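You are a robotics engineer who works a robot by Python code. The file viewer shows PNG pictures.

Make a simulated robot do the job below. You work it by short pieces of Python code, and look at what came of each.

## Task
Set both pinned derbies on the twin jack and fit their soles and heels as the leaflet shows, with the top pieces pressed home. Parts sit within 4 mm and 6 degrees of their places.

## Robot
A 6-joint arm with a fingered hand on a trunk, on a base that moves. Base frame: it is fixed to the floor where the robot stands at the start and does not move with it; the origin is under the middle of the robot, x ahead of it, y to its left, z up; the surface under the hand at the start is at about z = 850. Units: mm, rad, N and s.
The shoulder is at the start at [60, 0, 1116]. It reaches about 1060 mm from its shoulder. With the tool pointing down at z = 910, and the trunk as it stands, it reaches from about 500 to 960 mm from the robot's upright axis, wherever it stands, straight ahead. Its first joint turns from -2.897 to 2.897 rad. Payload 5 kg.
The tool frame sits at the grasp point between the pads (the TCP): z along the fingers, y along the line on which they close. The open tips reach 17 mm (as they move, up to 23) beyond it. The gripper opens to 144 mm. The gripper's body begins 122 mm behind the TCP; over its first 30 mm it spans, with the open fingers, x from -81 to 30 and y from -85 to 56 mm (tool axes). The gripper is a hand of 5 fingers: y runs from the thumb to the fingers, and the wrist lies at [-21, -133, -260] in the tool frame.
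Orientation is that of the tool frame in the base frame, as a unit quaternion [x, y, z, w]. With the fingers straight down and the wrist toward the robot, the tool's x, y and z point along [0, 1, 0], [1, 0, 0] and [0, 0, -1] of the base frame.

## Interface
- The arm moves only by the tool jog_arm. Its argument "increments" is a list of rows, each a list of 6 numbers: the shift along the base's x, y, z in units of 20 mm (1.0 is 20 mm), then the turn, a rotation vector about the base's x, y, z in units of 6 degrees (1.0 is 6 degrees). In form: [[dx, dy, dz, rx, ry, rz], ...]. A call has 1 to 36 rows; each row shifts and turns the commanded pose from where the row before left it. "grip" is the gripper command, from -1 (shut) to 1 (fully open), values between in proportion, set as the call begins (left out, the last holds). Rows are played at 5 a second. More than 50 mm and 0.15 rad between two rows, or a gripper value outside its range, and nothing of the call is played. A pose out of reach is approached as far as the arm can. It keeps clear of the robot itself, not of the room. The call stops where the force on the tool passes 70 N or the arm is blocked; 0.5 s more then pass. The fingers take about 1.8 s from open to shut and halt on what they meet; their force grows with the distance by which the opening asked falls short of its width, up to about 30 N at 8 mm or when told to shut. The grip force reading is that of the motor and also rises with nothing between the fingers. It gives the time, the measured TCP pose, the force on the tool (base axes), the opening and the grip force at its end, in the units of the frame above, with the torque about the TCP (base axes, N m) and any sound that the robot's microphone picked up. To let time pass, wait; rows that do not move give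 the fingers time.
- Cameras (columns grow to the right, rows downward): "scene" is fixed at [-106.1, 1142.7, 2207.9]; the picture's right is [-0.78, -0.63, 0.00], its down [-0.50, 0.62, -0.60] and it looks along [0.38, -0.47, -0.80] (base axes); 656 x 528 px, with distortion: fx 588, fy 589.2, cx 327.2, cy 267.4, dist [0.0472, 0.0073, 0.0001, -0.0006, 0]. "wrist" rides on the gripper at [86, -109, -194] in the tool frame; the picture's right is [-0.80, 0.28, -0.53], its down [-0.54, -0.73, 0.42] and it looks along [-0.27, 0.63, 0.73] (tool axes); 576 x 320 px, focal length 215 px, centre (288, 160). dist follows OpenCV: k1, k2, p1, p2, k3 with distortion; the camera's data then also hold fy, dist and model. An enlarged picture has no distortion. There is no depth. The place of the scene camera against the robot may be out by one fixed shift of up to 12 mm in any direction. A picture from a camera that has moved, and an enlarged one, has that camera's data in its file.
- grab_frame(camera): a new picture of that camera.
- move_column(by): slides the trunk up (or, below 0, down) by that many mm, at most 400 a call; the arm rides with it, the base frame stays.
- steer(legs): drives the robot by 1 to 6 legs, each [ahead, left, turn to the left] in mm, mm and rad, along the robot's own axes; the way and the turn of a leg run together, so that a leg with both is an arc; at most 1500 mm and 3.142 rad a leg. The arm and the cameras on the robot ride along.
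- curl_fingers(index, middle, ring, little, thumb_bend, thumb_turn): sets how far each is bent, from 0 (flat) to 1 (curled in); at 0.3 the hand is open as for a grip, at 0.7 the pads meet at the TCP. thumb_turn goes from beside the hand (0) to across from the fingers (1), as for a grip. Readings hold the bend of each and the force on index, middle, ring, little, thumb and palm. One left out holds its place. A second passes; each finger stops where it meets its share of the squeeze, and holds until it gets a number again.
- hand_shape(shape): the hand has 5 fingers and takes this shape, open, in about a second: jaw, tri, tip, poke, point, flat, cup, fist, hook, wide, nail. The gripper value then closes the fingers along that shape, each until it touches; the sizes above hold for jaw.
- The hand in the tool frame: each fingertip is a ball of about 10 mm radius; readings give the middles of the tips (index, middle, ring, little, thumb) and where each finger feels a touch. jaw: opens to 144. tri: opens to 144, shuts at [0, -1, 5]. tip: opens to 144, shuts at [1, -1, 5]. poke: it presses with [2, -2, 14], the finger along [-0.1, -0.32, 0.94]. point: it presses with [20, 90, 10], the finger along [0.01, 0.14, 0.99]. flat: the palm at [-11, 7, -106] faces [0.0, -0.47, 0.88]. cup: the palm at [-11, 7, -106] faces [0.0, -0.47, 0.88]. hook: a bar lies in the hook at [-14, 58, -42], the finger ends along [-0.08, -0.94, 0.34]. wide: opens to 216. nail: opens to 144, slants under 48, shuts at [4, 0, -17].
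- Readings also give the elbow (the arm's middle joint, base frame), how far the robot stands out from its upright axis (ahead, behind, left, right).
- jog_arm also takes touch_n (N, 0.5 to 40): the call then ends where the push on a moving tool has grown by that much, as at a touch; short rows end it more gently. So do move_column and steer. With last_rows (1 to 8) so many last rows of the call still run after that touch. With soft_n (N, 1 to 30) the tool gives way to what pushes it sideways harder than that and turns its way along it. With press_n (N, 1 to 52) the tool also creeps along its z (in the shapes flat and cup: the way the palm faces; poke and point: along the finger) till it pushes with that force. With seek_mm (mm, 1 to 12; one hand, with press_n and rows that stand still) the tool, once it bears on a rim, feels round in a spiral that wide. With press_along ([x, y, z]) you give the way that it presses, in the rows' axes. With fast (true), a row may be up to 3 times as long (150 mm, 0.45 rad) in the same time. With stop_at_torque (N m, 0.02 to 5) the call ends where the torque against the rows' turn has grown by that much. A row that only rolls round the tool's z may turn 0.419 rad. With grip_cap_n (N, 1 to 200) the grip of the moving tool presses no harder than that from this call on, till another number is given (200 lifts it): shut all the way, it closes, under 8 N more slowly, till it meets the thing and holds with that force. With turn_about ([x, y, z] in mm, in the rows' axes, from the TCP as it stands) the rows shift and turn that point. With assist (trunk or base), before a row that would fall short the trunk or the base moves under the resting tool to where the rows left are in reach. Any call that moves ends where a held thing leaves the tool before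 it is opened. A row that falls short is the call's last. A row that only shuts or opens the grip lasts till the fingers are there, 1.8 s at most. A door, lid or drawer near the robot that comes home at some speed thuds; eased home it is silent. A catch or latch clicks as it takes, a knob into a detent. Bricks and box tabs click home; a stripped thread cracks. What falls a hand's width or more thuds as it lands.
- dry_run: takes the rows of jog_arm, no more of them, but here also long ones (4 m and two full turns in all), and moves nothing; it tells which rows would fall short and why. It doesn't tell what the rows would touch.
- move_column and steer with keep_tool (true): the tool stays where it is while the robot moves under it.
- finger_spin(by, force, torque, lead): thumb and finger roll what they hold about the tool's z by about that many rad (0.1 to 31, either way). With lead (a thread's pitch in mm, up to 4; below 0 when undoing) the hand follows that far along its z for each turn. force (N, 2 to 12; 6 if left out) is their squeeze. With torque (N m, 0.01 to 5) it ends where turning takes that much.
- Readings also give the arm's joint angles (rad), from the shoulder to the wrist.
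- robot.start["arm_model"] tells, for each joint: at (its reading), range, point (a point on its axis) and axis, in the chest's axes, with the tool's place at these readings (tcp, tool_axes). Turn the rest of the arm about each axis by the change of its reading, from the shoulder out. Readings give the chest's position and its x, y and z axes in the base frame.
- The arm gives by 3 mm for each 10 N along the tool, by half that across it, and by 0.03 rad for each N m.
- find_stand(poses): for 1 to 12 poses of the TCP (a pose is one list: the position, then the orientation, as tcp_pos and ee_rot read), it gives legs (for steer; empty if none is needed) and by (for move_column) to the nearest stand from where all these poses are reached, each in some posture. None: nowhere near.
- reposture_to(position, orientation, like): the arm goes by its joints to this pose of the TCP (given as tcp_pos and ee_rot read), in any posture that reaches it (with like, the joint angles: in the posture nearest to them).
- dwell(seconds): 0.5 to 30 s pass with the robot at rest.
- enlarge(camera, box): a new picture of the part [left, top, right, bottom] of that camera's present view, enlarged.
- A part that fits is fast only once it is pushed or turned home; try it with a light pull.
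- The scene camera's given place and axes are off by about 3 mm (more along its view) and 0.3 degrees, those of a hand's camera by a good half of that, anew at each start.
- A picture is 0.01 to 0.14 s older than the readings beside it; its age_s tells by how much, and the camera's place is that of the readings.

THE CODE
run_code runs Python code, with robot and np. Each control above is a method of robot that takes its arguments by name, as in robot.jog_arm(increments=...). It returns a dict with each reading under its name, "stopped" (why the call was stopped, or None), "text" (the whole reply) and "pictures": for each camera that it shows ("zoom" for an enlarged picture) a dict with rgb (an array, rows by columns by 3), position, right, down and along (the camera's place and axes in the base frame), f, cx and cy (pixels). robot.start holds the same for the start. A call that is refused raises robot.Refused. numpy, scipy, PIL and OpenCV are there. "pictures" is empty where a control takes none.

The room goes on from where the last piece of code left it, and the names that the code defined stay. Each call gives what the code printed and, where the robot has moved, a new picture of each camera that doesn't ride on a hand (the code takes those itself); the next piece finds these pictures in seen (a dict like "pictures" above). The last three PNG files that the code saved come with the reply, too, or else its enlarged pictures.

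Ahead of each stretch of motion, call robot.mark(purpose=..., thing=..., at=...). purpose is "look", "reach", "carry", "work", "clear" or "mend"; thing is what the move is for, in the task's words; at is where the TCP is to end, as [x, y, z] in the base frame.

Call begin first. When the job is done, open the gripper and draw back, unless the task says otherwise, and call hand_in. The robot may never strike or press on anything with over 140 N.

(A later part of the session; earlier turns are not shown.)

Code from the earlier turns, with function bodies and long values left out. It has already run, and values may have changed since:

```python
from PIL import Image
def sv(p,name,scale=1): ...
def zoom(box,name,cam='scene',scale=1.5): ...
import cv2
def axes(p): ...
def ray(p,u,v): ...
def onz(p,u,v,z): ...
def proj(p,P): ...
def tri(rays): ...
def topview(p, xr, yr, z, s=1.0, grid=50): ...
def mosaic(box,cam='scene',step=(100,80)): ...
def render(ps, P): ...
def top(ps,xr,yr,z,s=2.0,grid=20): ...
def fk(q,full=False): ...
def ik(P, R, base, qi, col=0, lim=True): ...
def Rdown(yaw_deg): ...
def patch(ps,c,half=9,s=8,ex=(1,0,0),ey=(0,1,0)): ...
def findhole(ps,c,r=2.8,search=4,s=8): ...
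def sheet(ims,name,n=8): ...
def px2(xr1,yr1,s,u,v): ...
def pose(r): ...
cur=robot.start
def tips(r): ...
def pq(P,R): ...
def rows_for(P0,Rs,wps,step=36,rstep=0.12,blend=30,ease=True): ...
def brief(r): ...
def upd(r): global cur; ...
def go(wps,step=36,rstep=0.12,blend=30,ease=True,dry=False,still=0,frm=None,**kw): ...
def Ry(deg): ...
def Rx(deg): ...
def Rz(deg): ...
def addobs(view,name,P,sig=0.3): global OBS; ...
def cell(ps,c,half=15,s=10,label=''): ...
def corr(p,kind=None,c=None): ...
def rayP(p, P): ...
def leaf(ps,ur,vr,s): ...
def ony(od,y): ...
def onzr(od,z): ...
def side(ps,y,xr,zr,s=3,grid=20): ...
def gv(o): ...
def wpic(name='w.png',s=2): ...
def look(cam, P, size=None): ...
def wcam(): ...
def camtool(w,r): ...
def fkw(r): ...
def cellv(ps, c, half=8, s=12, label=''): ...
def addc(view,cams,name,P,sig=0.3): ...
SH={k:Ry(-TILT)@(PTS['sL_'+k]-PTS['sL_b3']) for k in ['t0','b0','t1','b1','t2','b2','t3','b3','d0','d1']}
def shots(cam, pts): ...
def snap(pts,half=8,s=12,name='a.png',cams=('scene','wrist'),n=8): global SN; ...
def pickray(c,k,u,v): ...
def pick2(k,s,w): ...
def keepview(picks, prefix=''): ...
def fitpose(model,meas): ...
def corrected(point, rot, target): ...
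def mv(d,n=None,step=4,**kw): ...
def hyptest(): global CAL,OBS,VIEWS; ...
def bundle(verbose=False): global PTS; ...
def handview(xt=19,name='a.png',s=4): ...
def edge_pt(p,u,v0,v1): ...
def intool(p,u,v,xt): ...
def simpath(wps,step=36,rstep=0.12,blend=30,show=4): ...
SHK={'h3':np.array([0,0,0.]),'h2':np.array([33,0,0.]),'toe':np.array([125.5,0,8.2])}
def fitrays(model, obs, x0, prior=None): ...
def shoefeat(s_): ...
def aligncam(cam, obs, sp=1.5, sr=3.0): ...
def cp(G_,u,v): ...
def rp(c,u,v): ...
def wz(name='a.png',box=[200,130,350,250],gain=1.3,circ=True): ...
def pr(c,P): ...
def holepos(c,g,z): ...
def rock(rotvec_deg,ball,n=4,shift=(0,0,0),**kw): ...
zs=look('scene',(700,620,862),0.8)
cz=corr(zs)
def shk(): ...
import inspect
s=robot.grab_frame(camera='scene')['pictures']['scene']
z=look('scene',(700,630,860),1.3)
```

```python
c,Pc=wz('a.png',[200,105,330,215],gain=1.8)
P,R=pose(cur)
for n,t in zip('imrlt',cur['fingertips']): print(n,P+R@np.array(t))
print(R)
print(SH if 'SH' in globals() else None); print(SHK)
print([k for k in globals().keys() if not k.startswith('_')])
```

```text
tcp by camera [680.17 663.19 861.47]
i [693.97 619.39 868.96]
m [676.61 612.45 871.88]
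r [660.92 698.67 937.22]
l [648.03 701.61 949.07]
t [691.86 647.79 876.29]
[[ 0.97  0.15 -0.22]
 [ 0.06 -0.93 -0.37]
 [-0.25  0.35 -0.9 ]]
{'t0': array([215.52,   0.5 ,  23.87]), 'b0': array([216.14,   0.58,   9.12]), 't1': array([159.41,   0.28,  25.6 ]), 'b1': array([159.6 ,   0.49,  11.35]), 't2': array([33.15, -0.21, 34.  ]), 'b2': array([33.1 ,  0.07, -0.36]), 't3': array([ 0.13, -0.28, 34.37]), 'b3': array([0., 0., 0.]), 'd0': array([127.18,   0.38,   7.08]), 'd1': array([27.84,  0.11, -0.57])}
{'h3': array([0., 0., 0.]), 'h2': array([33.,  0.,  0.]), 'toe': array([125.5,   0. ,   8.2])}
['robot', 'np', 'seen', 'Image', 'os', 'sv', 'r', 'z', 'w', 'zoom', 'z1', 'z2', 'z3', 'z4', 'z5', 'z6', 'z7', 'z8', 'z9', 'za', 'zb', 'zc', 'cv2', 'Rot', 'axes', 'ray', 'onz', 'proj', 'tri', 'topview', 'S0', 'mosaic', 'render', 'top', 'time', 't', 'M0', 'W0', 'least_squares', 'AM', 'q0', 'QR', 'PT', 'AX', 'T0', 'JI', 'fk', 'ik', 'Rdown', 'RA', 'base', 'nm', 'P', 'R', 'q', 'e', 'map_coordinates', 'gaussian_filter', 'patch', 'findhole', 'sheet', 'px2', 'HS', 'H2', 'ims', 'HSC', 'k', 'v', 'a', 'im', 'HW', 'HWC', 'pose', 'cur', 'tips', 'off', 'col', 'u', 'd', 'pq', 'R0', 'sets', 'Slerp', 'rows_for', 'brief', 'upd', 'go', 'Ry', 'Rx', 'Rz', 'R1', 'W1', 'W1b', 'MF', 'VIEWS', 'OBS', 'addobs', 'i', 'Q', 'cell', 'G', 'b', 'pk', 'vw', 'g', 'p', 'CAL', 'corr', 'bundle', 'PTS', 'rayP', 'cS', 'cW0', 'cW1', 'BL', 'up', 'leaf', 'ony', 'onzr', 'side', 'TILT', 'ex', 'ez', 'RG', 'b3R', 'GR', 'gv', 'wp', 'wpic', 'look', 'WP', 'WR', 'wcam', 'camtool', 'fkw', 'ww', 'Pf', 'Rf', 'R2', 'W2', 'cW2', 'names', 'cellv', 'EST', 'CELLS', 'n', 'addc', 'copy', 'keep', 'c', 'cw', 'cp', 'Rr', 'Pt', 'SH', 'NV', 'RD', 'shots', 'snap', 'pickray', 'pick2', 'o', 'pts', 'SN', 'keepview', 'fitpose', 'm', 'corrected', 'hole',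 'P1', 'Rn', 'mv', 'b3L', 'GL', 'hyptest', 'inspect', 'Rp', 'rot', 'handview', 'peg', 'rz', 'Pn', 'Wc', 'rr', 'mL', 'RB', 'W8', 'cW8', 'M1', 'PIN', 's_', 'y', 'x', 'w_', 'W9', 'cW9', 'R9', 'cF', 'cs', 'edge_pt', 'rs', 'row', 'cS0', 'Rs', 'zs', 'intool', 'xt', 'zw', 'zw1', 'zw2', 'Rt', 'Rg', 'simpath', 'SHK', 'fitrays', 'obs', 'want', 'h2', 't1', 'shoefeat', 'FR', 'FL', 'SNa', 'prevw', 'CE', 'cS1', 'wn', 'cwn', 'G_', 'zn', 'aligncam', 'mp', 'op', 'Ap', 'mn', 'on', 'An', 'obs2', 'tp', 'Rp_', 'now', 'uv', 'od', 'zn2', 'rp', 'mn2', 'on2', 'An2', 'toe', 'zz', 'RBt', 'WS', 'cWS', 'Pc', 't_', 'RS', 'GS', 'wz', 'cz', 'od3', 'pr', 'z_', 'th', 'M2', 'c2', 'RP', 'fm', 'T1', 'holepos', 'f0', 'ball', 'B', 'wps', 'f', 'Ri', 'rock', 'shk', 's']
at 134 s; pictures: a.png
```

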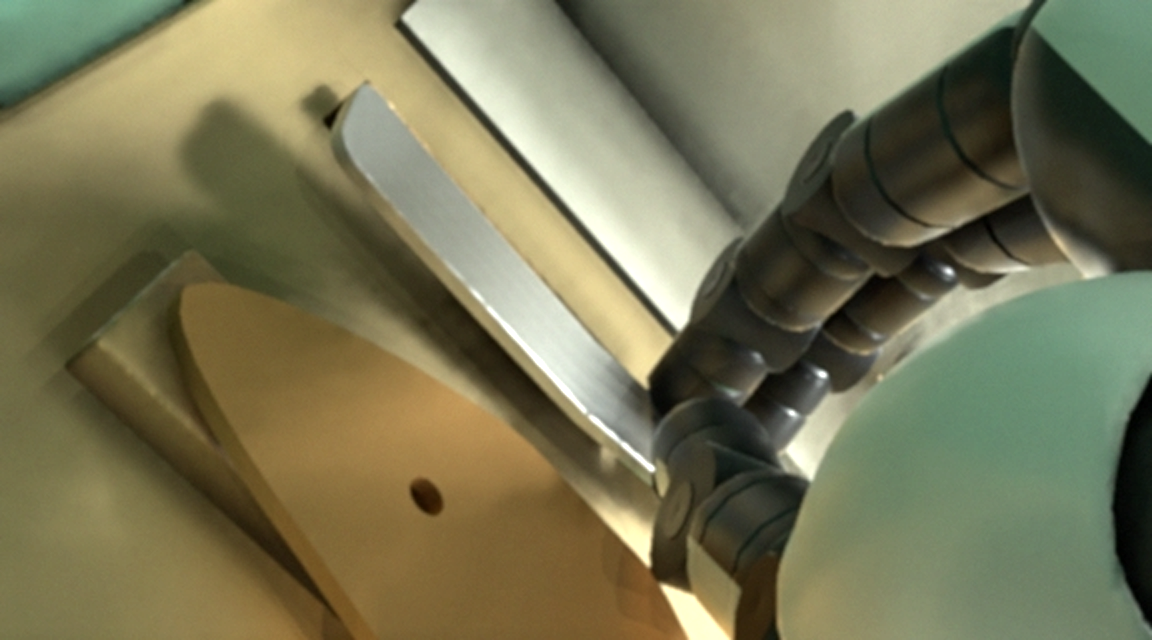

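```python
np.set_printoptions(precision=2,suppress=True,linewidth=200)
seenids=set()
def walk(o,path,d=0):
    if id(o) in seenids or d>4: return
    seenids.add(id(o))
    if isinstance(o,dict):
        if 'fingertips' in o and 'clock' in o:
            P,R=pose(o); print(path,o['clock'],o['shape'],o['opening'],o['bend'],o['fingertips'],o['touch'],o['finger forces'],P,R[:,2])
        else:
            for k,v in list(o.items()): walk(v,path+'/'+str(k),d+1)
    elif isinstance(o,(list,tuple)):
        for i,v in enumerate(o): walk(v,path+'/%d'%i,d+1)
for k in list(globals().keys()):
    if not k.startswith('_') and k not in ('seenids',): walk(globals()[k],k)
for k in ['RS','GS','RP','T1','RBt','Rg','Rt','fm','f0','RD']:
    v=globals()[k]; print(k, v if not isinstance(v,dict) else list(v.keys()))
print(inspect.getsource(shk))
```

```text
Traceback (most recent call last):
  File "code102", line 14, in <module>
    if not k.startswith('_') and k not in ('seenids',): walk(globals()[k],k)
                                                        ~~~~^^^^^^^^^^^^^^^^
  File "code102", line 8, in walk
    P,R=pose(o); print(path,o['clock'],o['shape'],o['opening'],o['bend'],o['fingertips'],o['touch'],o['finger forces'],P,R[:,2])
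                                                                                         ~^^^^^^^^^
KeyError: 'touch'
at 134 s; pictures: none, as the robot has not moved
```

```python
seenids=set(); LOGS={}
def walk(o,path,d=0):
    if id(o) in seenids or d>4: return
    seenids.add(id(o))
    if isinstance(o,dict):
        if 'fingertips' in o and 'clock' in o: LOGS[o['clock']]=(path,o)
        else:
            for k,v in list(o.items()): walk(v,path+'/'+str(k),d+1)
    elif isinstance(o,(list,tuple)):
        for i,v in enumerate(o): walk(v,path+'/%d'%i,d+1)
for k in list(globals().keys()):
    if not k.startswith('_') and k not in ('seenids','LOGS'): walk(globals()[k],k)
for t_ in sorted(LOGS):
    path,o=LOGS[t_]; P,R=pose(o); print(path,o['clock'],o['shape'],o['opening'],np.array(o['bend']),np.array(o['fingertips']).tolist(),o.get('touch'),o['finger forces'],P,R[:,2])
for k in ['RS','GS','RP','T1','RBt','Rg','Rt','fm','f0','RD']:
    v=globals()[k]; print(k, v if not isinstance(v,dict) else list(v.keys()))
```

```text
RD/W0 0.0 jaw 143.7 [0.3  0.3  0.3  0.3  0.3  0.97] [[9.2, 80.7, 4.6], [-15.6, 82.5, 5.5], [-39.3, 83.4, -0.1], [-61.0, 80.5, -25.9], [0.2, -83.2, 3.3]] None [0.0, 0.0, 0.1, 0.0, 0.0, 0.0] [ 484.6  238.6 1176.7] [ 0.  0. -1.]
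R1 2.0 jaw 143.7 [0.3  0.3  0.3  0.3  0.3  0.97] [[9.2, 80.7, 4.6], [-15.6, 82.5, 5.5], [-39.3, 83.4, -0.1], [-61.0, 80.5, -25.9], [0.2, -83.2, 3.3]] None [0.0, 0.1, 0.0, 0.0, 0.0, 0.0] [ 390.4  345.6 1125.5] [ 0. -0. -1.]
r 5.4 jaw 116.6 [0.38 0.38 0.38 0.38 0.37 0.98] [[9.1, 67.9, 4.3], [-16.8, 68.0, 5.7], [-38.8, 69.3, 0.1], [-61.0, 69.8, -21.4], [0.1, -69.0, 5.4]] None [0.0, 0.0, 0.0, 0.1, 0.0, 0.0] [379.4 171.2 986.4] [-0.35  0.   -0.94]
RD/W3 12.5 jaw 60.3 [0.53 0.52 0.51 0.5  0.55 1.  ] [[7.5, 39.6, 4.7], [-15.8, 41.8, 6.2], [-39.2, 44.9, -0.4], [-59.6, 50.3, -17.1], [-0.1, -41.5, 4.4]] [[8.0, 32.7, 4.2], [-16.7, 34.7, 4.2], [-41.1, 38.0, -0.4], None, [0.6, -33.8, 3.9]] [14.4, 8.9, 3.6, 0.0, 27.3, 0.1] [ 340.5  309.4 1005.4] [-0.01 -0.   -1.  ]
RD/W4 16.0 jaw 59.9 [0.54 0.52 0.51 0.5  0.55 1.  ] [[7.5, 39.6, 4.7], [-15.8, 41.8, 6.2], [-39.2, 44.9, -0.4], [-59.6, 50.3, -17.1], [0.2, -42.3, 4.4]] [[8.5, 32.8, 3.7], [-16.9, 34.7, 5.6], [-40.8, 37.5, -1.2], [-60.3, 42.3, -19.8], [-1.3, -34.8, 3.8]] [14.8, 9.1, 4.0, 0.5, 28.4, 0.0] [339.4 309.7 960.6] [ 0.04 -0.01 -1.  ]
RD/W5 22.6 jaw 117.4 [0.38 0.38 0.38 0.4  0.37 0.98] [[8.4, 67.8, 6.2], [-16.1, 67.7, 5.8], [-38.8, 68.8, 1.2], [-60.7, 66.4, -19.4], [-0.1, -70.3, 4.2]] None [0.1, 0.0, 0.1, 0.1, 0.1, 0.1] [381.4 563.5 970.6] [-0.36 -0.01 -0.93]
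RD/W6 29.8 jaw 58.1 [0.55 0.54 0.53 0.51 0.55 1.  ] [[8.1, 36.4, 5.7], [-16.0, 38.9, 5.7], [-38.6, 40.9, -0.1], [-60.0, 47.6, -18.1], [1.1, -44.9, 4.0]] [[8.0, 29.6, 3.4], [-17.3, 32.3, 4.6], [-40.7, 34.1, -1.2], [-63.0, 40.9, -24.5], [0.2, -37.8, 4.0]] [14.9, 8.7, 3.3, 2.2, 29.1, 0.0] [ 341.5  429.7 1000.3] [ 0.02 -0.   -1.  ]
RD/W7 34.0 jaw 57.6 [0.55 0.54 0.53 0.51 0.55 1.  ] [[9.1, 36.2, 6.4], [-16.0, 38.9, 5.7], [-39.5, 42.1, 0.9], [-59.2, 48.9, -16.7], [0.2, -45.5, 4.1]] [[7.9, 30.0, 4.0], [-16.4, 31.8, 5.0], [-41.5, 33.7, 0.3], [-62.8, 42.9, -24.9], [-1.1, -38.0, 3.8]] [15.5, 8.9, 4.4, 2.3, 31.0, 0.0] [342.6 427.2 957.4] [ 0.03 -0.01 -1.  ]
RD/W8 37.8 jaw 90.9 [0.45 0.45 0.45 0.45 0.45 0.99] [[9.6, 54.7, 5.7], [-15.8, 55.3, 5.7], [-39.2, 56.3, 1.3], [-60.0, 58.2, -17.6], [-0.2, -57.0, 4.0]] None [0.0, 0.0, 0.0, 0.0, 0.0, 0.0] [341.7 426.4 958.6] [ 0.03 -0.   -1.  ]
RD/W8a 41.4 jaw 91.0 [0.45 0.45 0.45 0.45 0.45 0.99] [[9.6, 54.7, 5.7], [-15.8, 55.3, 5.7], [-39.2, 56.3, 1.3], [-59.6, 57.7, -17.0], [-0.2, -57.0, 4.0]] None [0.0, 0.0, 0.0, 0.0, 0.0, 0.0] [ 385.2  -80.9 1107. ] [-0.01  0.   -1.  ]
R9 44.9 jaw 91.0 [0.45 0.45 0.45 0.45 0.45 0.99] [[9.6, 54.7, 5.7], [-15.8, 55.3, 5.7], [-39.2, 56.3, 1.3], [-59.6, 57.7, -17.0], [-0.2, -57.0, 4.0]] None [0.1, 0.0, 0.1, 0.1, 0.0, 0.0] [ 374.3 -701.5 1107.5] [-0.01 -0.   -1.  ]
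SN/r 83.9 nail 13.1 [0.73 1.   1.   1.   0.5  1.  ] [[4.2, 16.0, -15.6], [-11.7, -2.9, -83.2], [-35.8, -6.6, -93.0], [-53.7, -7.1, -100.0], [3.5, -21.4, -17.2]] [[-2.3, 9.7, -7.0], None, None, None, [-3.3, -13.0, -5.1]] [9.4, 0.0, 0.0, 0.0, 9.5, 0.1] [ 305.2  302.6 1012.7] [ 0.32  0.02 -0.95]
RD/WS 101.9 fingers 38.6 [0.45 0.56 0.95 0.96 0.76 1.  ] [[8.6, 55.5, 5.8], [-15.1, 41.3, -3.7], [-35.5, -10.3, -78.0], [-50.6, -10.4, -87.9], [3.1, 2.0, -0.7]] None [0.1, 0.0, 0.0, 0.0, 0.0, 0.2] [679.4 667.1 944.2] [-0.   -0.34 -0.94]
cur 134.3 fingers 14.0 [0.51 0.47 0.95 0.96 0.82 1.  ] [[9.3, 44.4, 5.9], [-8.6, 49.3, 9.6], [-35.5, -10.3, -78.0], [-50.8, -10.8, -87.0], [7.0, 20.3, -10.8]] [[8.9, 42.8, 10.7], None, None, None, None] [4.6, 0.0, 0.1, 0.0, 0.0, 0.0] [679.8 662.2 861.3] [-0.22 -0.37 -0.9 ]
RS [[ 1.   -0.09  0.  ]
 [-0.09 -0.99 -0.12]
 [ 0.01  0.12 -0.99]]
GS [684.87 649.66 864.55]
RP [[ 1.    0.08  0.  ]
 [ 0.08 -1.    0.  ]
 [ 0.    0.   -1.  ]]
T1 [679.94 667.43 889.  ]
RBt [[ 1.   -0.07  0.  ]
 [-0.07 -0.94 -0.34]
 [ 0.02  0.34 -0.94]]
Rg [[-1.    0.    0.  ]
 [ 0.    1.    0.02]
 [ 0.    0.02 -1.  ]]
Rt [[-1.    0.    0.  ]
 [ 0.    1.   -0.07]
 [-0.   -0.07 -1.  ]]
fm [-3.4 44.   7. ]
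f0 [734.74 702.42 864.7 ]
RD ['W0', 'W1', 'W2', 'W3', 'W4', 'W5', 'W6', 'W7', 'W8', 'W8a', 'WS']
at 134 s; pictures: none, as the robot has not moved
```

```python
c,Pc=wz('a.png',[260,155,356,225],gain=2.6)
P,R=pose(cur)
im=np.array(Image.open('a.png')).copy()
print(im.shape,c['rgb'].shape)
raw=robot.enlarge(camera='wrist',box=[260,155,356,225])['pictures']['zoom']
for n,t_ in zip('imrlt',cur['fingertips']):
    Q=Pc+R@np.array(t_); u,v=proj(raw,Q)[0]; d=np.linalg.norm(Q-raw['position'])
    if n in 'imt': cv2.circle(im,(int(2*u),int(2*v)),int(2*raw['f']*10/d),(255,0,0),1); cv2.putText(im,n,(int(2*u),int(2*v)),0,0.6,(255,0,0),1)
Q=Pc+R@np.array(cur['touch'][0]); u,v=proj(raw,Q)[0]; cv2.circle(im,(int(2*u),int(2*v)),4,(0,255,0),-1)
Image.fromarray(im).save('a.png')
zs=look('scene',(680,625,865),0.5); cz=corr(zs); im=cv2.resize(zs['rgb'],None,fx=2,fy=2,interpolation=cv2.INTER_CUBIC); im=np.clip(im*1.6,0,255).astype(np.uint8)
for n,t_ in zip('imrlt',cur['fingertips']):
    Q=Pc+R@np.array(t_); u,v=proj(cz,Q)[0]; d=np.linalg.norm(Q-cz['position'])
    if n in 'imt': cv2.circle(im,(int(2*u),int(2*v)),int(2*cz['f']*10/d),(255,0,0),1); cv2.putText(im,n,(int(2*u),int(2*v)),0,0.6,(255,0,0),1)
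Image.fromarray(im).save('b.png')
c,Pc=wz('c.png',box=[190,100,350,250]); Image.fromarray(top(c,(650,800),(520,740),862,5,10)).save('c.png')
```

```text
tcp by camera [680.17 663.19 861.47]
(640, 1152, 3) (320, 576, 3)
tcp by camera [680.17 663.19 861.47]
at 134 s; pictures: a.png, b.png, c.png
```

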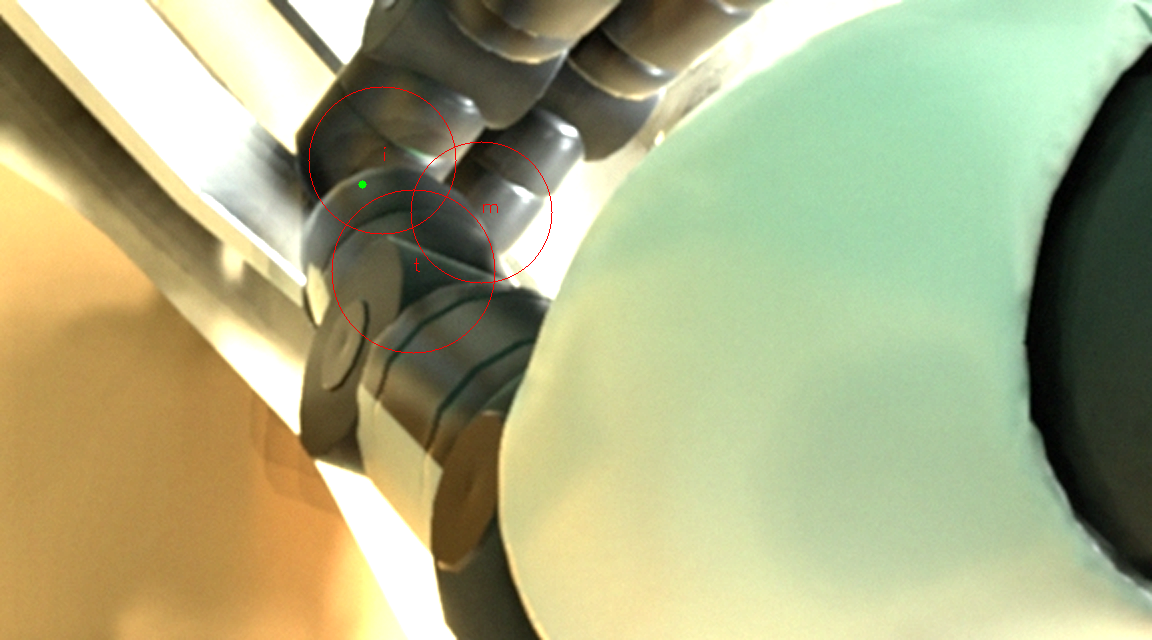

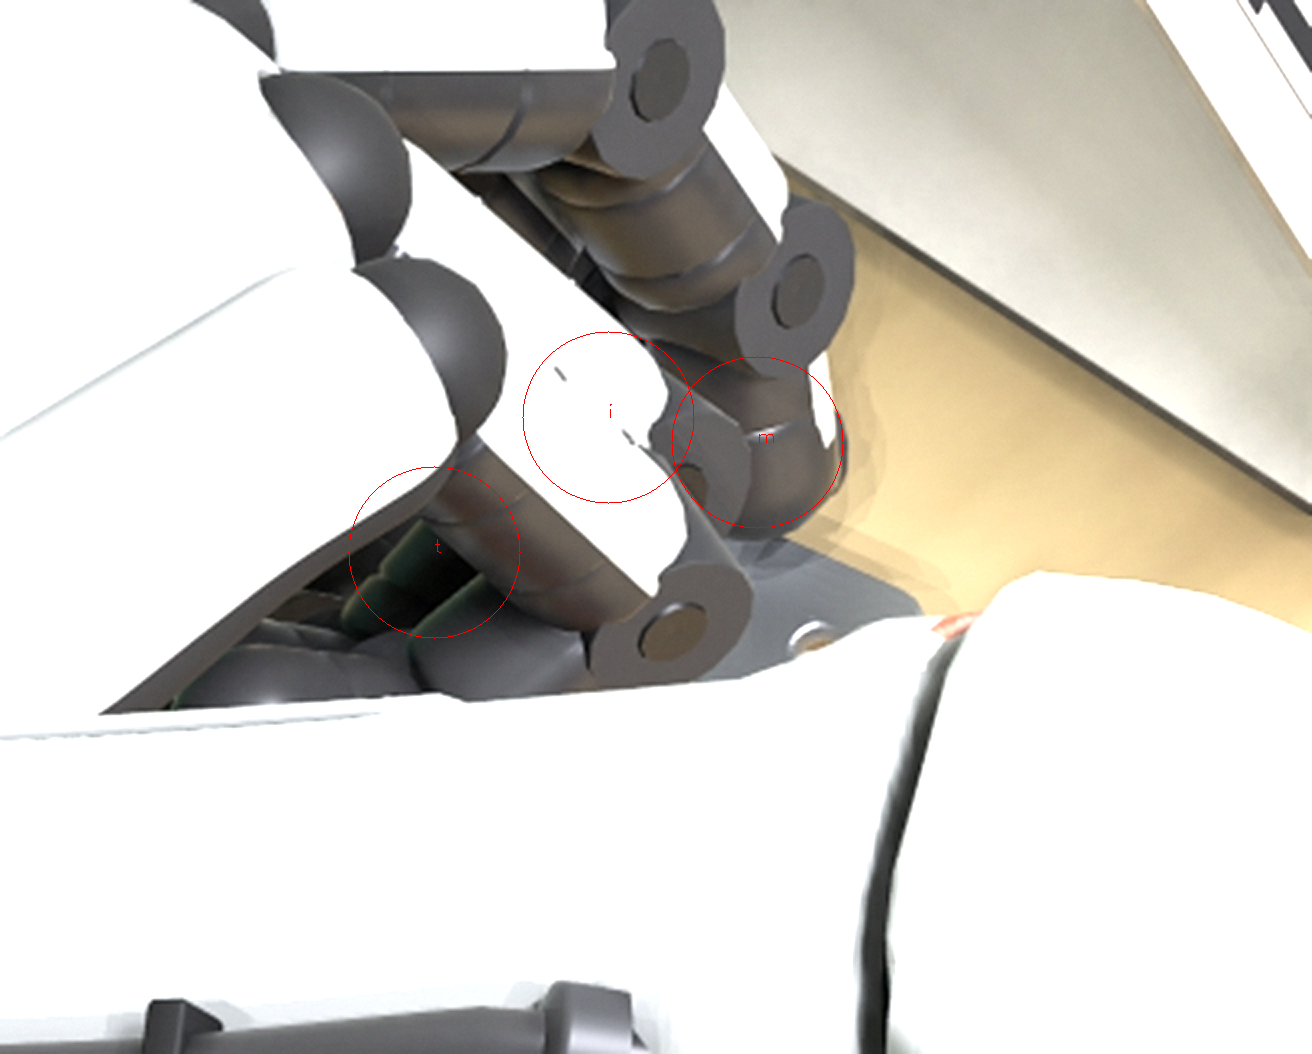

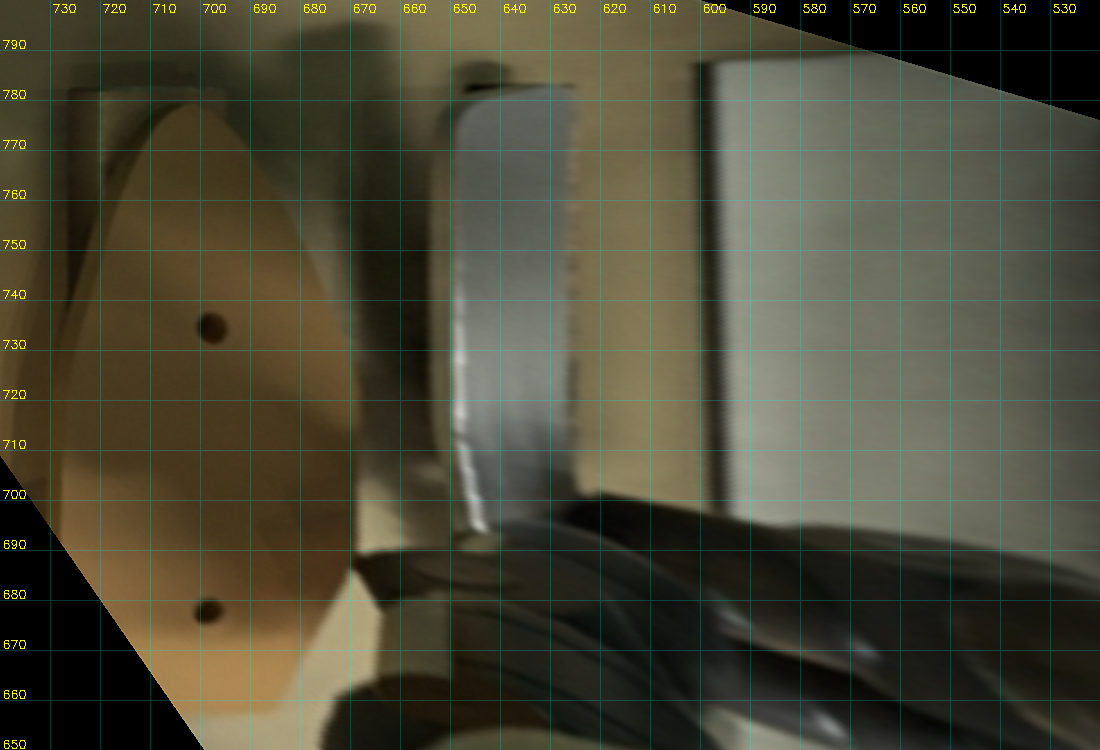

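```python
def onplane_tool(raw,u,v,xt):
    o,d=ray(raw,u,v); d=np.array(d).ravel(); ot=R.T@(o-Pc); dt=R.T@d; s_=(xt-ot[0])/dt[0]; Qt=ot+s_*dt; return Qt, Pc+R@Qt
for nm_,(u,v) in {'hub1':(345,345),'hub2':(465,490),'tipc':(392,255)}.items():
    for xt in (7,12,17,22): print(nm_,xt,*onplane_tool(raw,u/2,v/2,xt))
print(raw['position'])
```

```text
hub1 7 [ 7.   14.21  1.54] [688.67 649.84 863.21]
hub1 12 [ 12.     6.48 -10.76] [695.03 661.86 870.37]
hub1 17 [ 17.    -1.25 -23.07] [701.39 673.87 877.54]
hub1 22 [ 22.    -8.98 -35.37] [707.76 685.89 884.7 ]
hub2 7 [  7.   -18.63 -40.09] [692.89 695.73 889.45]
hub2 12 [ 12.   -24.29 -49.77] [698.99 704.86 894.95]
hub2 17 [ 17.   -29.95 -59.45] [705.09 713.98 900.46]
hub2 22 [ 22.   -35.61 -69.13] [711.19 723.1  905.97]
tipc 7 [ 7.   26.22 -2.82] [691.36 640.33 871.3 ]
tipc 12 [ 12.    17.74 -14.85] [697.56 652.94 877.95]
tipc 17 [ 17.     9.25 -26.88] [703.75 665.56 884.61]
tipc 22 [ 22.     0.76 -38.91] [709.94 678.17 891.26]
[789.6 840.4 976.8]
at 134 s; pictures: none, as the robot has not moved
```

```python
RH=Rx(-12)@Rdown(-88)
print(RH)
mt=np.array([-16,17,6.]); TH=np.array([668,620.5,869])-RH@mt
print(TH, TH+RH@np.array([0,-17,4]))
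robot.mark(purpose='mend',thing='left shank',at=[float(x) for x in TH])
P,R=pose(cur)
mv([0,0,8],n=5)
P,R=pose(cur)
go([(P+[0,0,9],R),(TH+[0,0,19],RH)],step=9,rstep=0.05,blend=5)
r=upd(robot.curl_fingers(middle=0.66,thumb_bend=0.66))
print(cur['bend'],cur['fingertips'],cur['stands out'])
shk()
```

```text
[[ 1.    0.03  0.  ]
 [ 0.03 -0.98 -0.21]
 [-0.01  0.21 -0.98]]
[683.4  638.91 871.22] [682.8  654.7  863.78]
t=136.2 tcp [679.1 660.6 868.3] yaw -80.97 z-axis [-0.219, -0.366, -0.905] F [0.2, 0.0, -0.3] T [0.0, -0.03, 0.01] open 14.3 gf 0.0 ff [0.0, 0.0, 0.0, 0.1, 0.1, 0.1] | stop: None 
t=138.2 tcp [683.7 639.4 891.7] yaw -87.75 z-axis [-0.002, -0.203, -0.979] F [-0.5, 0.2, 0.1] T [-0.07, 0.02, -0.01] open 14.3 gf 0.1 ff [0.1, 0.0, 0.0, 0.1, 0.1, 0.0] | stop: None 
t=139.5 tcp [682.7 639.9 891.2] yaw -87.86 z-axis [-0.004, -0.203, -0.979] F [-0.1, 0.6, 0.4] T [0.03, 0.02, -0.02] open 48.2 gf 0.0 ff [0.0, 0.1, 0.0, 0.0, 0.0, 0.0] | stop: None 
[0.51, 0.58, 0.95, 0.96, 0.66, 1.0] [[8.8, 44.9, 5.6], [-16.1, 29.3, 7.9], [-35.5, -10.3, -78.0], [-50.8, -10.8, -87.0], [-0.2, -18.0, 4.3]] [802.0, 319.0, 392.0, 319.0]
tcp by camera [682.3  642.41 890.91]
tips [[692.71 597.64 894.42]
 [667.25 611.57 889.3 ]
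 [681.42 659.15 883.05]]
[734.37 702.54 864.7 ]
at 139 s; pictures: scene, c.png, a.png, b.png
```

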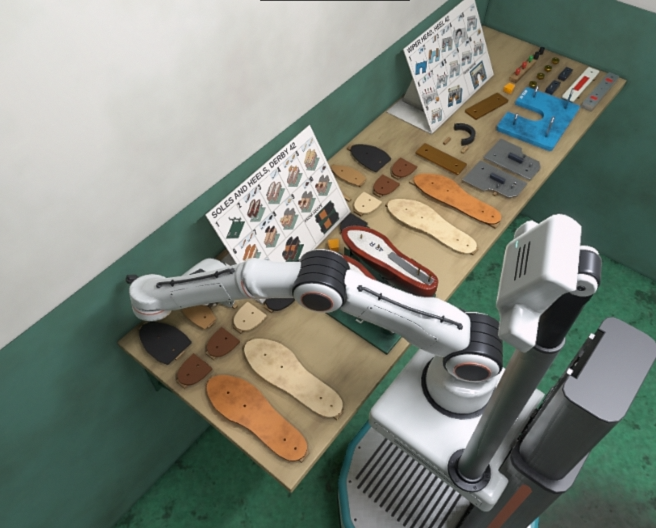

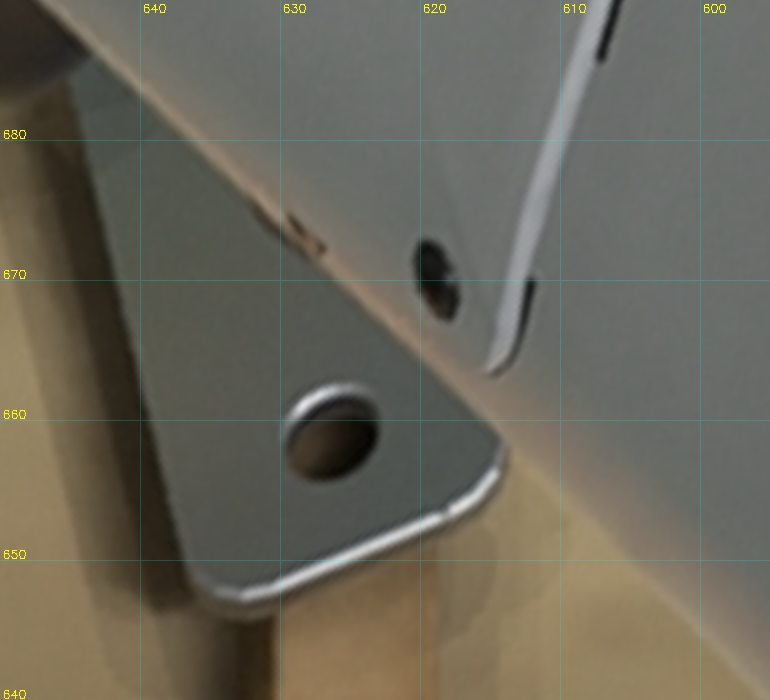

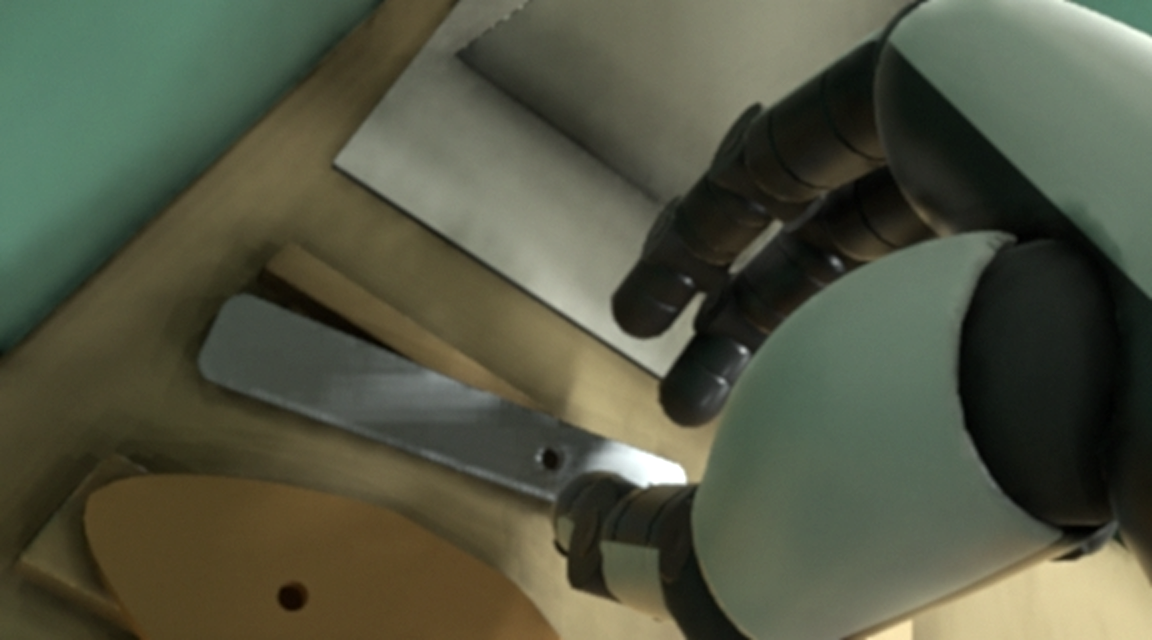

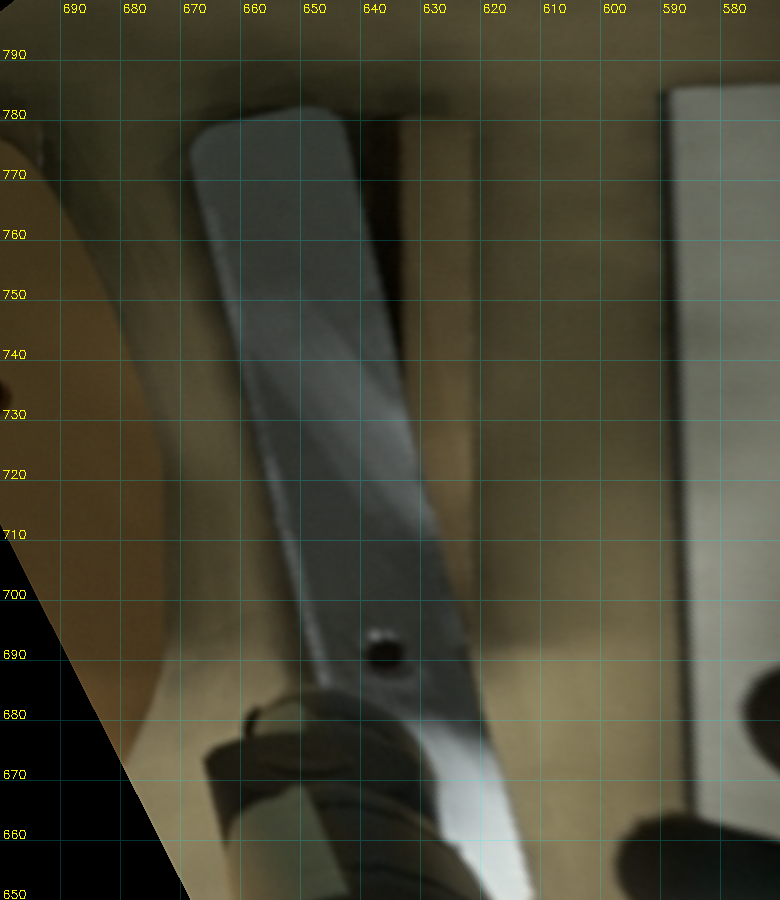

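```python
mv([0.5,-1,-10],n=5)
print(cur['bend'],cur['fingertips'])
P,R=pose(cur); print(np.array(cur['fingertips'])[[0,1,4]]@R.T+P)
```

```text
t=141.0 tcp [683.  638.7 882. ] yaw -87.96 z-axis [-0.006, -0.203, -0.979] F [-1.4, 0.2, -0.8] T [-0.01, -0.07, -0.02] open 48.6 gf 0.0 ff [0.0, 0.0, 0.0, 0.0, 0.1, 0.1] | stop: None 
[0.51, 0.66, 0.95, 0.96, 0.65, 1.0] [[8.8, 44.9, 5.6], [-15.9, 17.3, 5.0], [-35.5, -10.3, -78.0], [-50.8, -10.8, -87.0], [-0.2, -18.0, 4.3]]
[[693.32 593.91 885.5 ]
 [667.68 620.23 880.82]
 [682.15 655.44 874.14]]
at 141 s; pictures: scene
```

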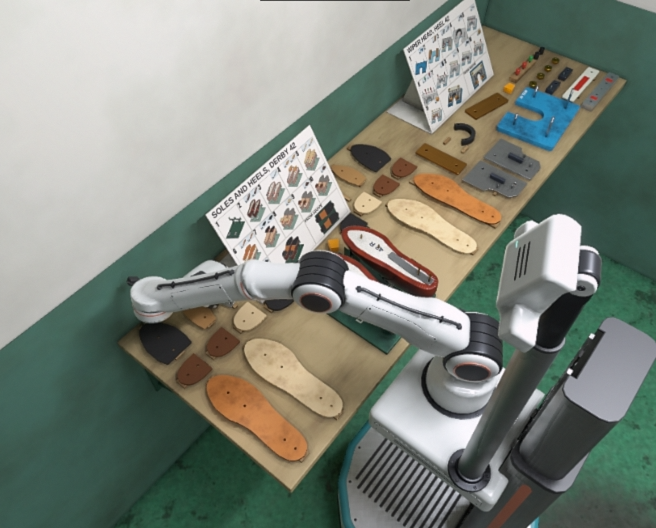

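```python
mv([0,-0.5,-13],n=9,touch_n=3.0)
print(cur['bend'],cur['fingertips'],cur.get('touch'))
shk()
P,R=pose(cur)
for t_ in cur.get('touch',[]) or []:
    if t_: print(P+R@np.array(t_))
```

```text
t=142.9 tcp [682.6 638.6 875.6] yaw -87.86 z-axis [-0.004, -0.203, -0.979] F [0.5, 1.0, 0.6] T [-0.01, -0.01, 0.01] open 48.6 gf 0.5 ff [0.0, 0.8, 0.0, 0.0, 0.0, 0.0] | stop: stopped in row 7: the force on the tool changed by as much as was asked; the commanded pose now lies on the row's line, as far along as the tool got 
[0.51, 0.66, 0.95, 0.96, 0.65, 1.0] [[8.8, 44.9, 5.6], [-15.3, 18.1, 4.7], [-35.5, -10.3, -78.0], [-50.8, -10.8, -87.0], [-0.2, -18.0, 4.3]] [None, [-10.1, 14.1, 16.5], None, None, None]
tcp by camera [683.4  640.61 876.01]
tips [[693.81 595.84 879.52]
 [668.75 621.41 875.25]
 [682.52 657.35 868.15]]
[735.24 701.04 864.7 ]
[672.95 621.1  862.42]
at 144 s; pictures: scene, c.png, a.png, b.png
```

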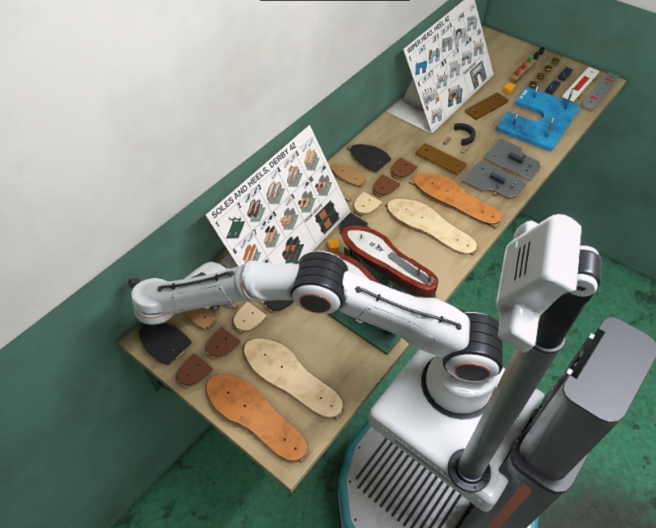

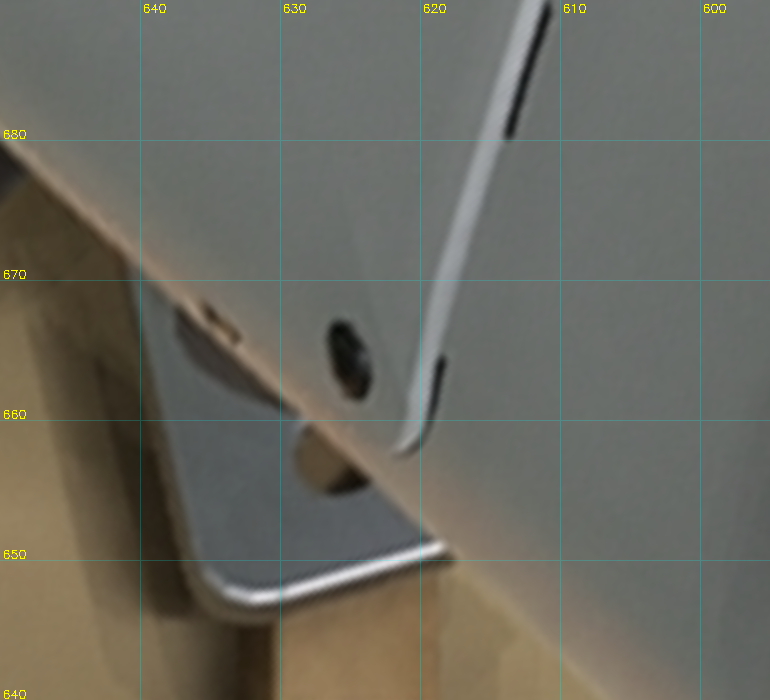

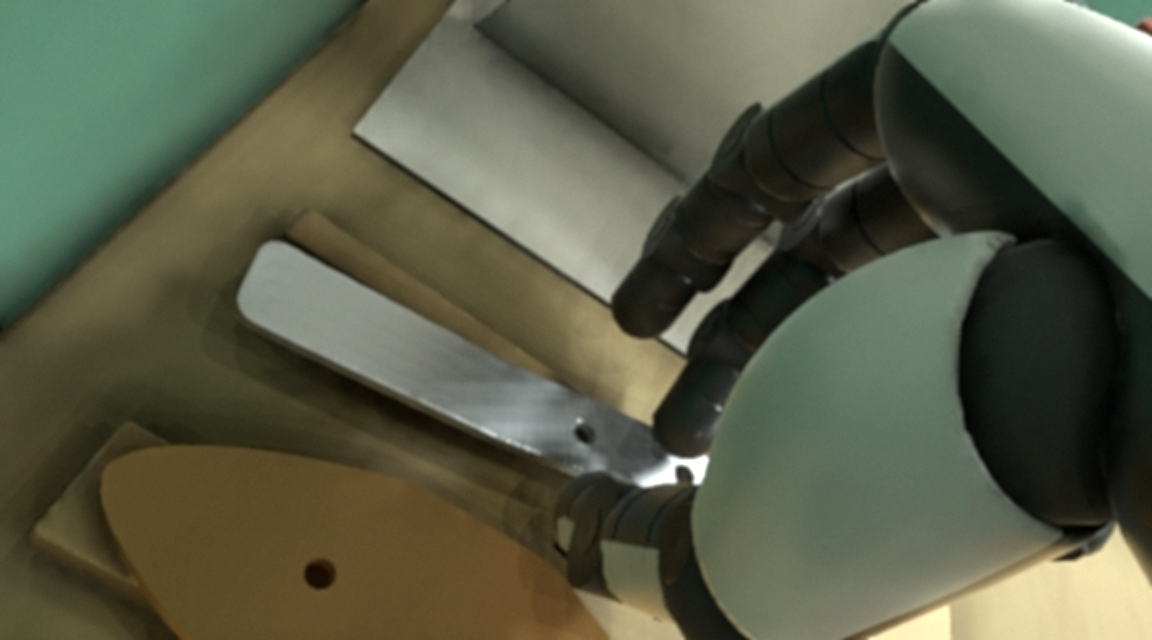

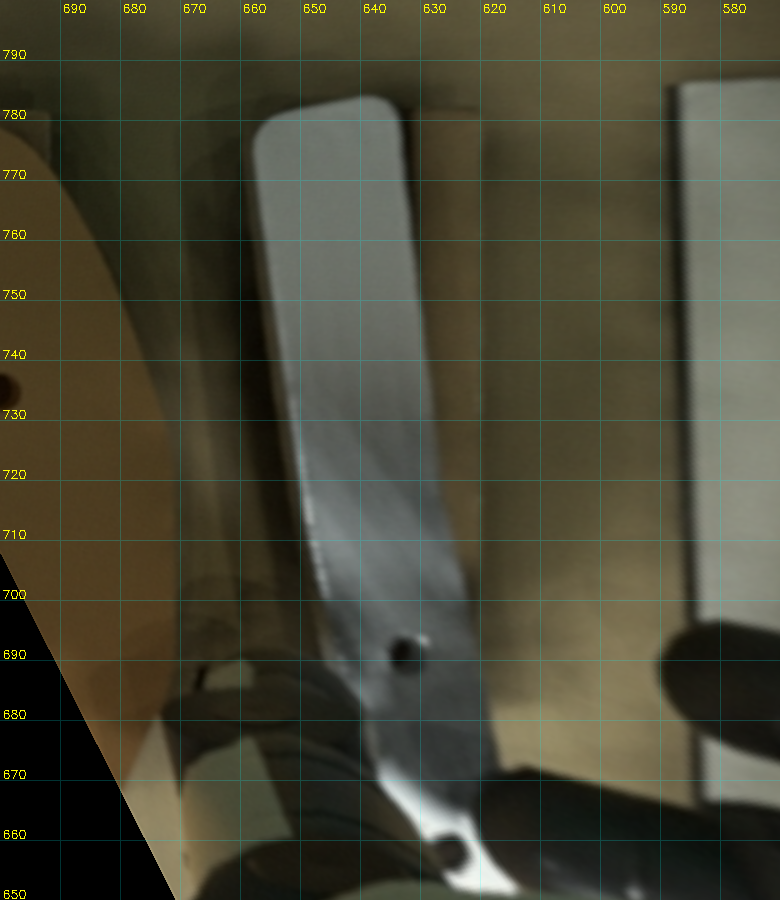

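```python
def tipsb():
    P,R=pose(cur); print('bend',cur['bend'],'tips',(np.array(cur['fingertips'])[[0,1,4]]@R.T+P).round(1).tolist(),'touch',[(n,(P+R@np.array(t_)).round(1).tolist(),t_) for n,t_ in zip('imrlt',cur.get('touch') or []) if t_])
upd(robot.curl_fingers(thumb_bend=0.695)); tipsb()
rock([-7.5,0,0],(-10.1,14.1,16.5),n=5,shift=(0,3,-0.5)); tipsb()
shk()
```

```text
t=145.5 tcp [682.5 638.7 875.7] yaw -87.86 z-axis [-0.004, -0.203, -0.979] F [-0.9, 0.6, 1.0] T [0.0, 0.05, -0.02] open 43.2 gf 0.4 ff [0.1, 0.6, 0.0, 0.0, 0.0, 0.1] | stop: None 
bend [0.51, 0.65, 0.95, 0.96, 0.69, 1.0] tips [[692.9, 593.9, 879.2], [666.2, 617.5, 873.7], [682.3, 650.5, 868.8]] touch [('m', [672.3, 617.9, 861.8], [-10.8, 17.2, 17.9])]
t=147.3 tcp [682.4 643.6 871.9] yaw -87.86 z-axis [-0.004, -0.333, -0.943] F [0.5, 0.3, 2.5] T [-0.03, 0.02, 0.02] open 42.3 gf 1.5 ff [0.0, 2.5, 0.0, 0.0, 0.0, 0.0] | stop: None 
bend [0.51, 0.68, 0.95, 0.96, 0.69, 1.0] tips [[692.8, 599.7, 881.4], [667.9, 627.0, 872.3], [682.4, 653.9, 864.2]] touch [('m', [673.6, 627.3, 861.3], [-9.1, 11.5, 15.5])]
tcp by camera [682.18 645.27 872.33]
tips [[692.53 601.37 881.87]
 [667.7  628.64 872.76]
 [682.13 655.6  864.64]]
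[734.49 701.42 864.7 ]
at 147 s; pictures: scene, c.png, a.png, b.png
```

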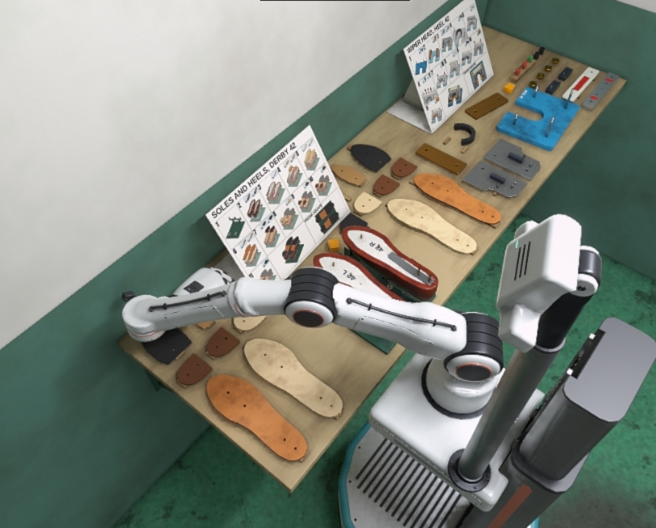

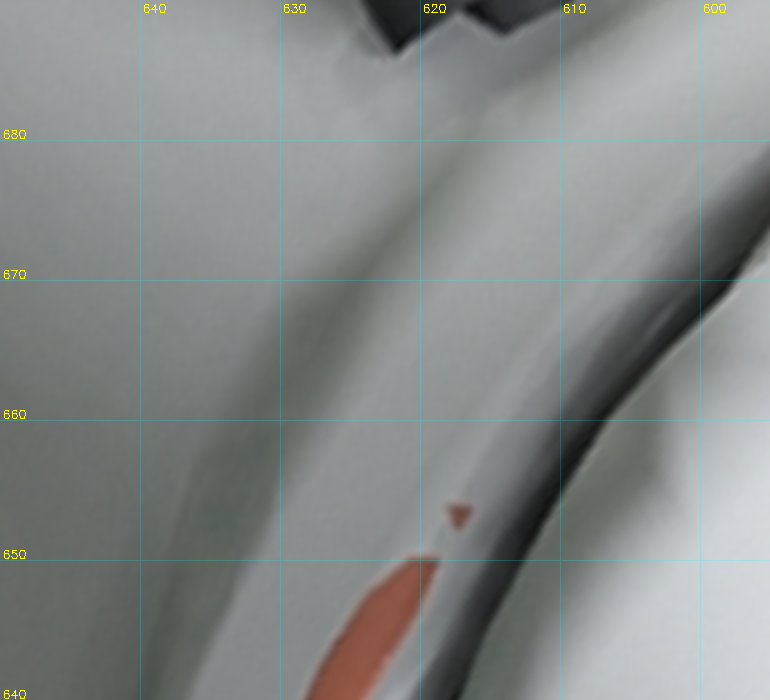

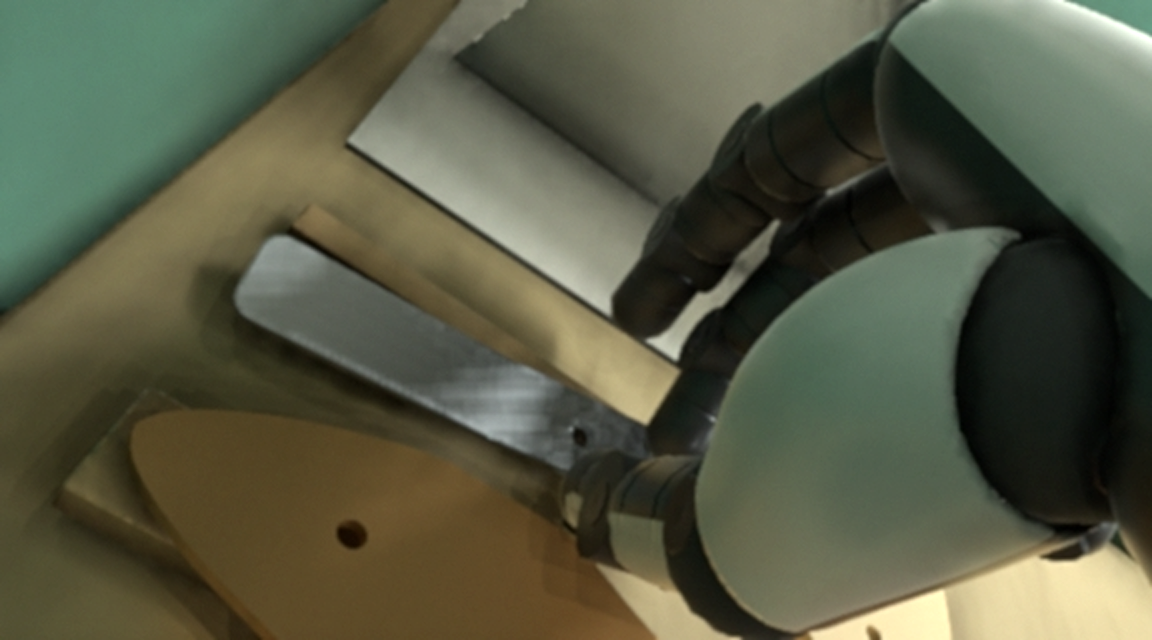

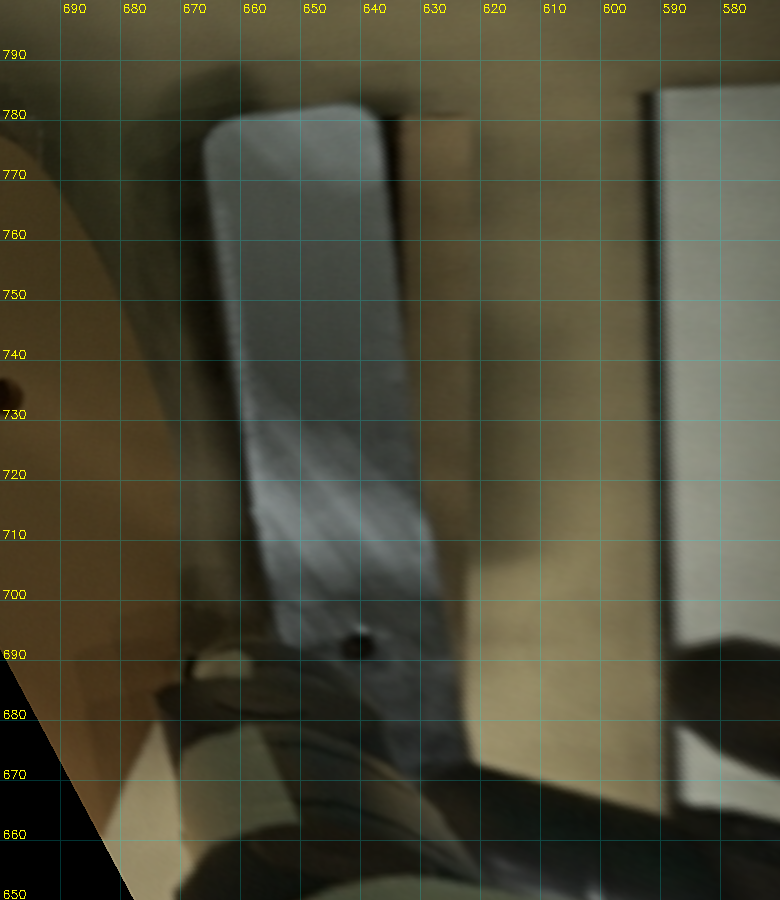

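```python
mv([0,-4.5,0.3],n=4); tipsb()
shk()
```

```text
t=148.5 tcp [683.  638.3 872.2] yaw -87.98 z-axis [-0.004, -0.331, -0.944] F [0.2, 0.5, 1.5] T [0.02, 0.02, -0.01] open 43.0 gf 0.8 ff [0.0, 1.6, 0.0, 0.0, 0.1, 0.1] | stop: None 
bend [0.51, 0.7, 0.95, 0.96, 0.68, 1.0] tips [[693.3, 594.4, 881.6], [667.6, 625.8, 873.4], [683.5, 649.2, 864.1]] touch [('m', [672.5, 625.8, 860.3], [-10.7, 7.5, 15.4])]
tcp by camera [683.78 639.97 874.21]
tips [[694.04 596.03 883.65]
 [668.36 627.44 875.4 ]
 [684.23 650.84 866.16]]
[735.74 700.29 864.7 ]
at 148 s; pictures: scene, c.png, a.png, b.png
```

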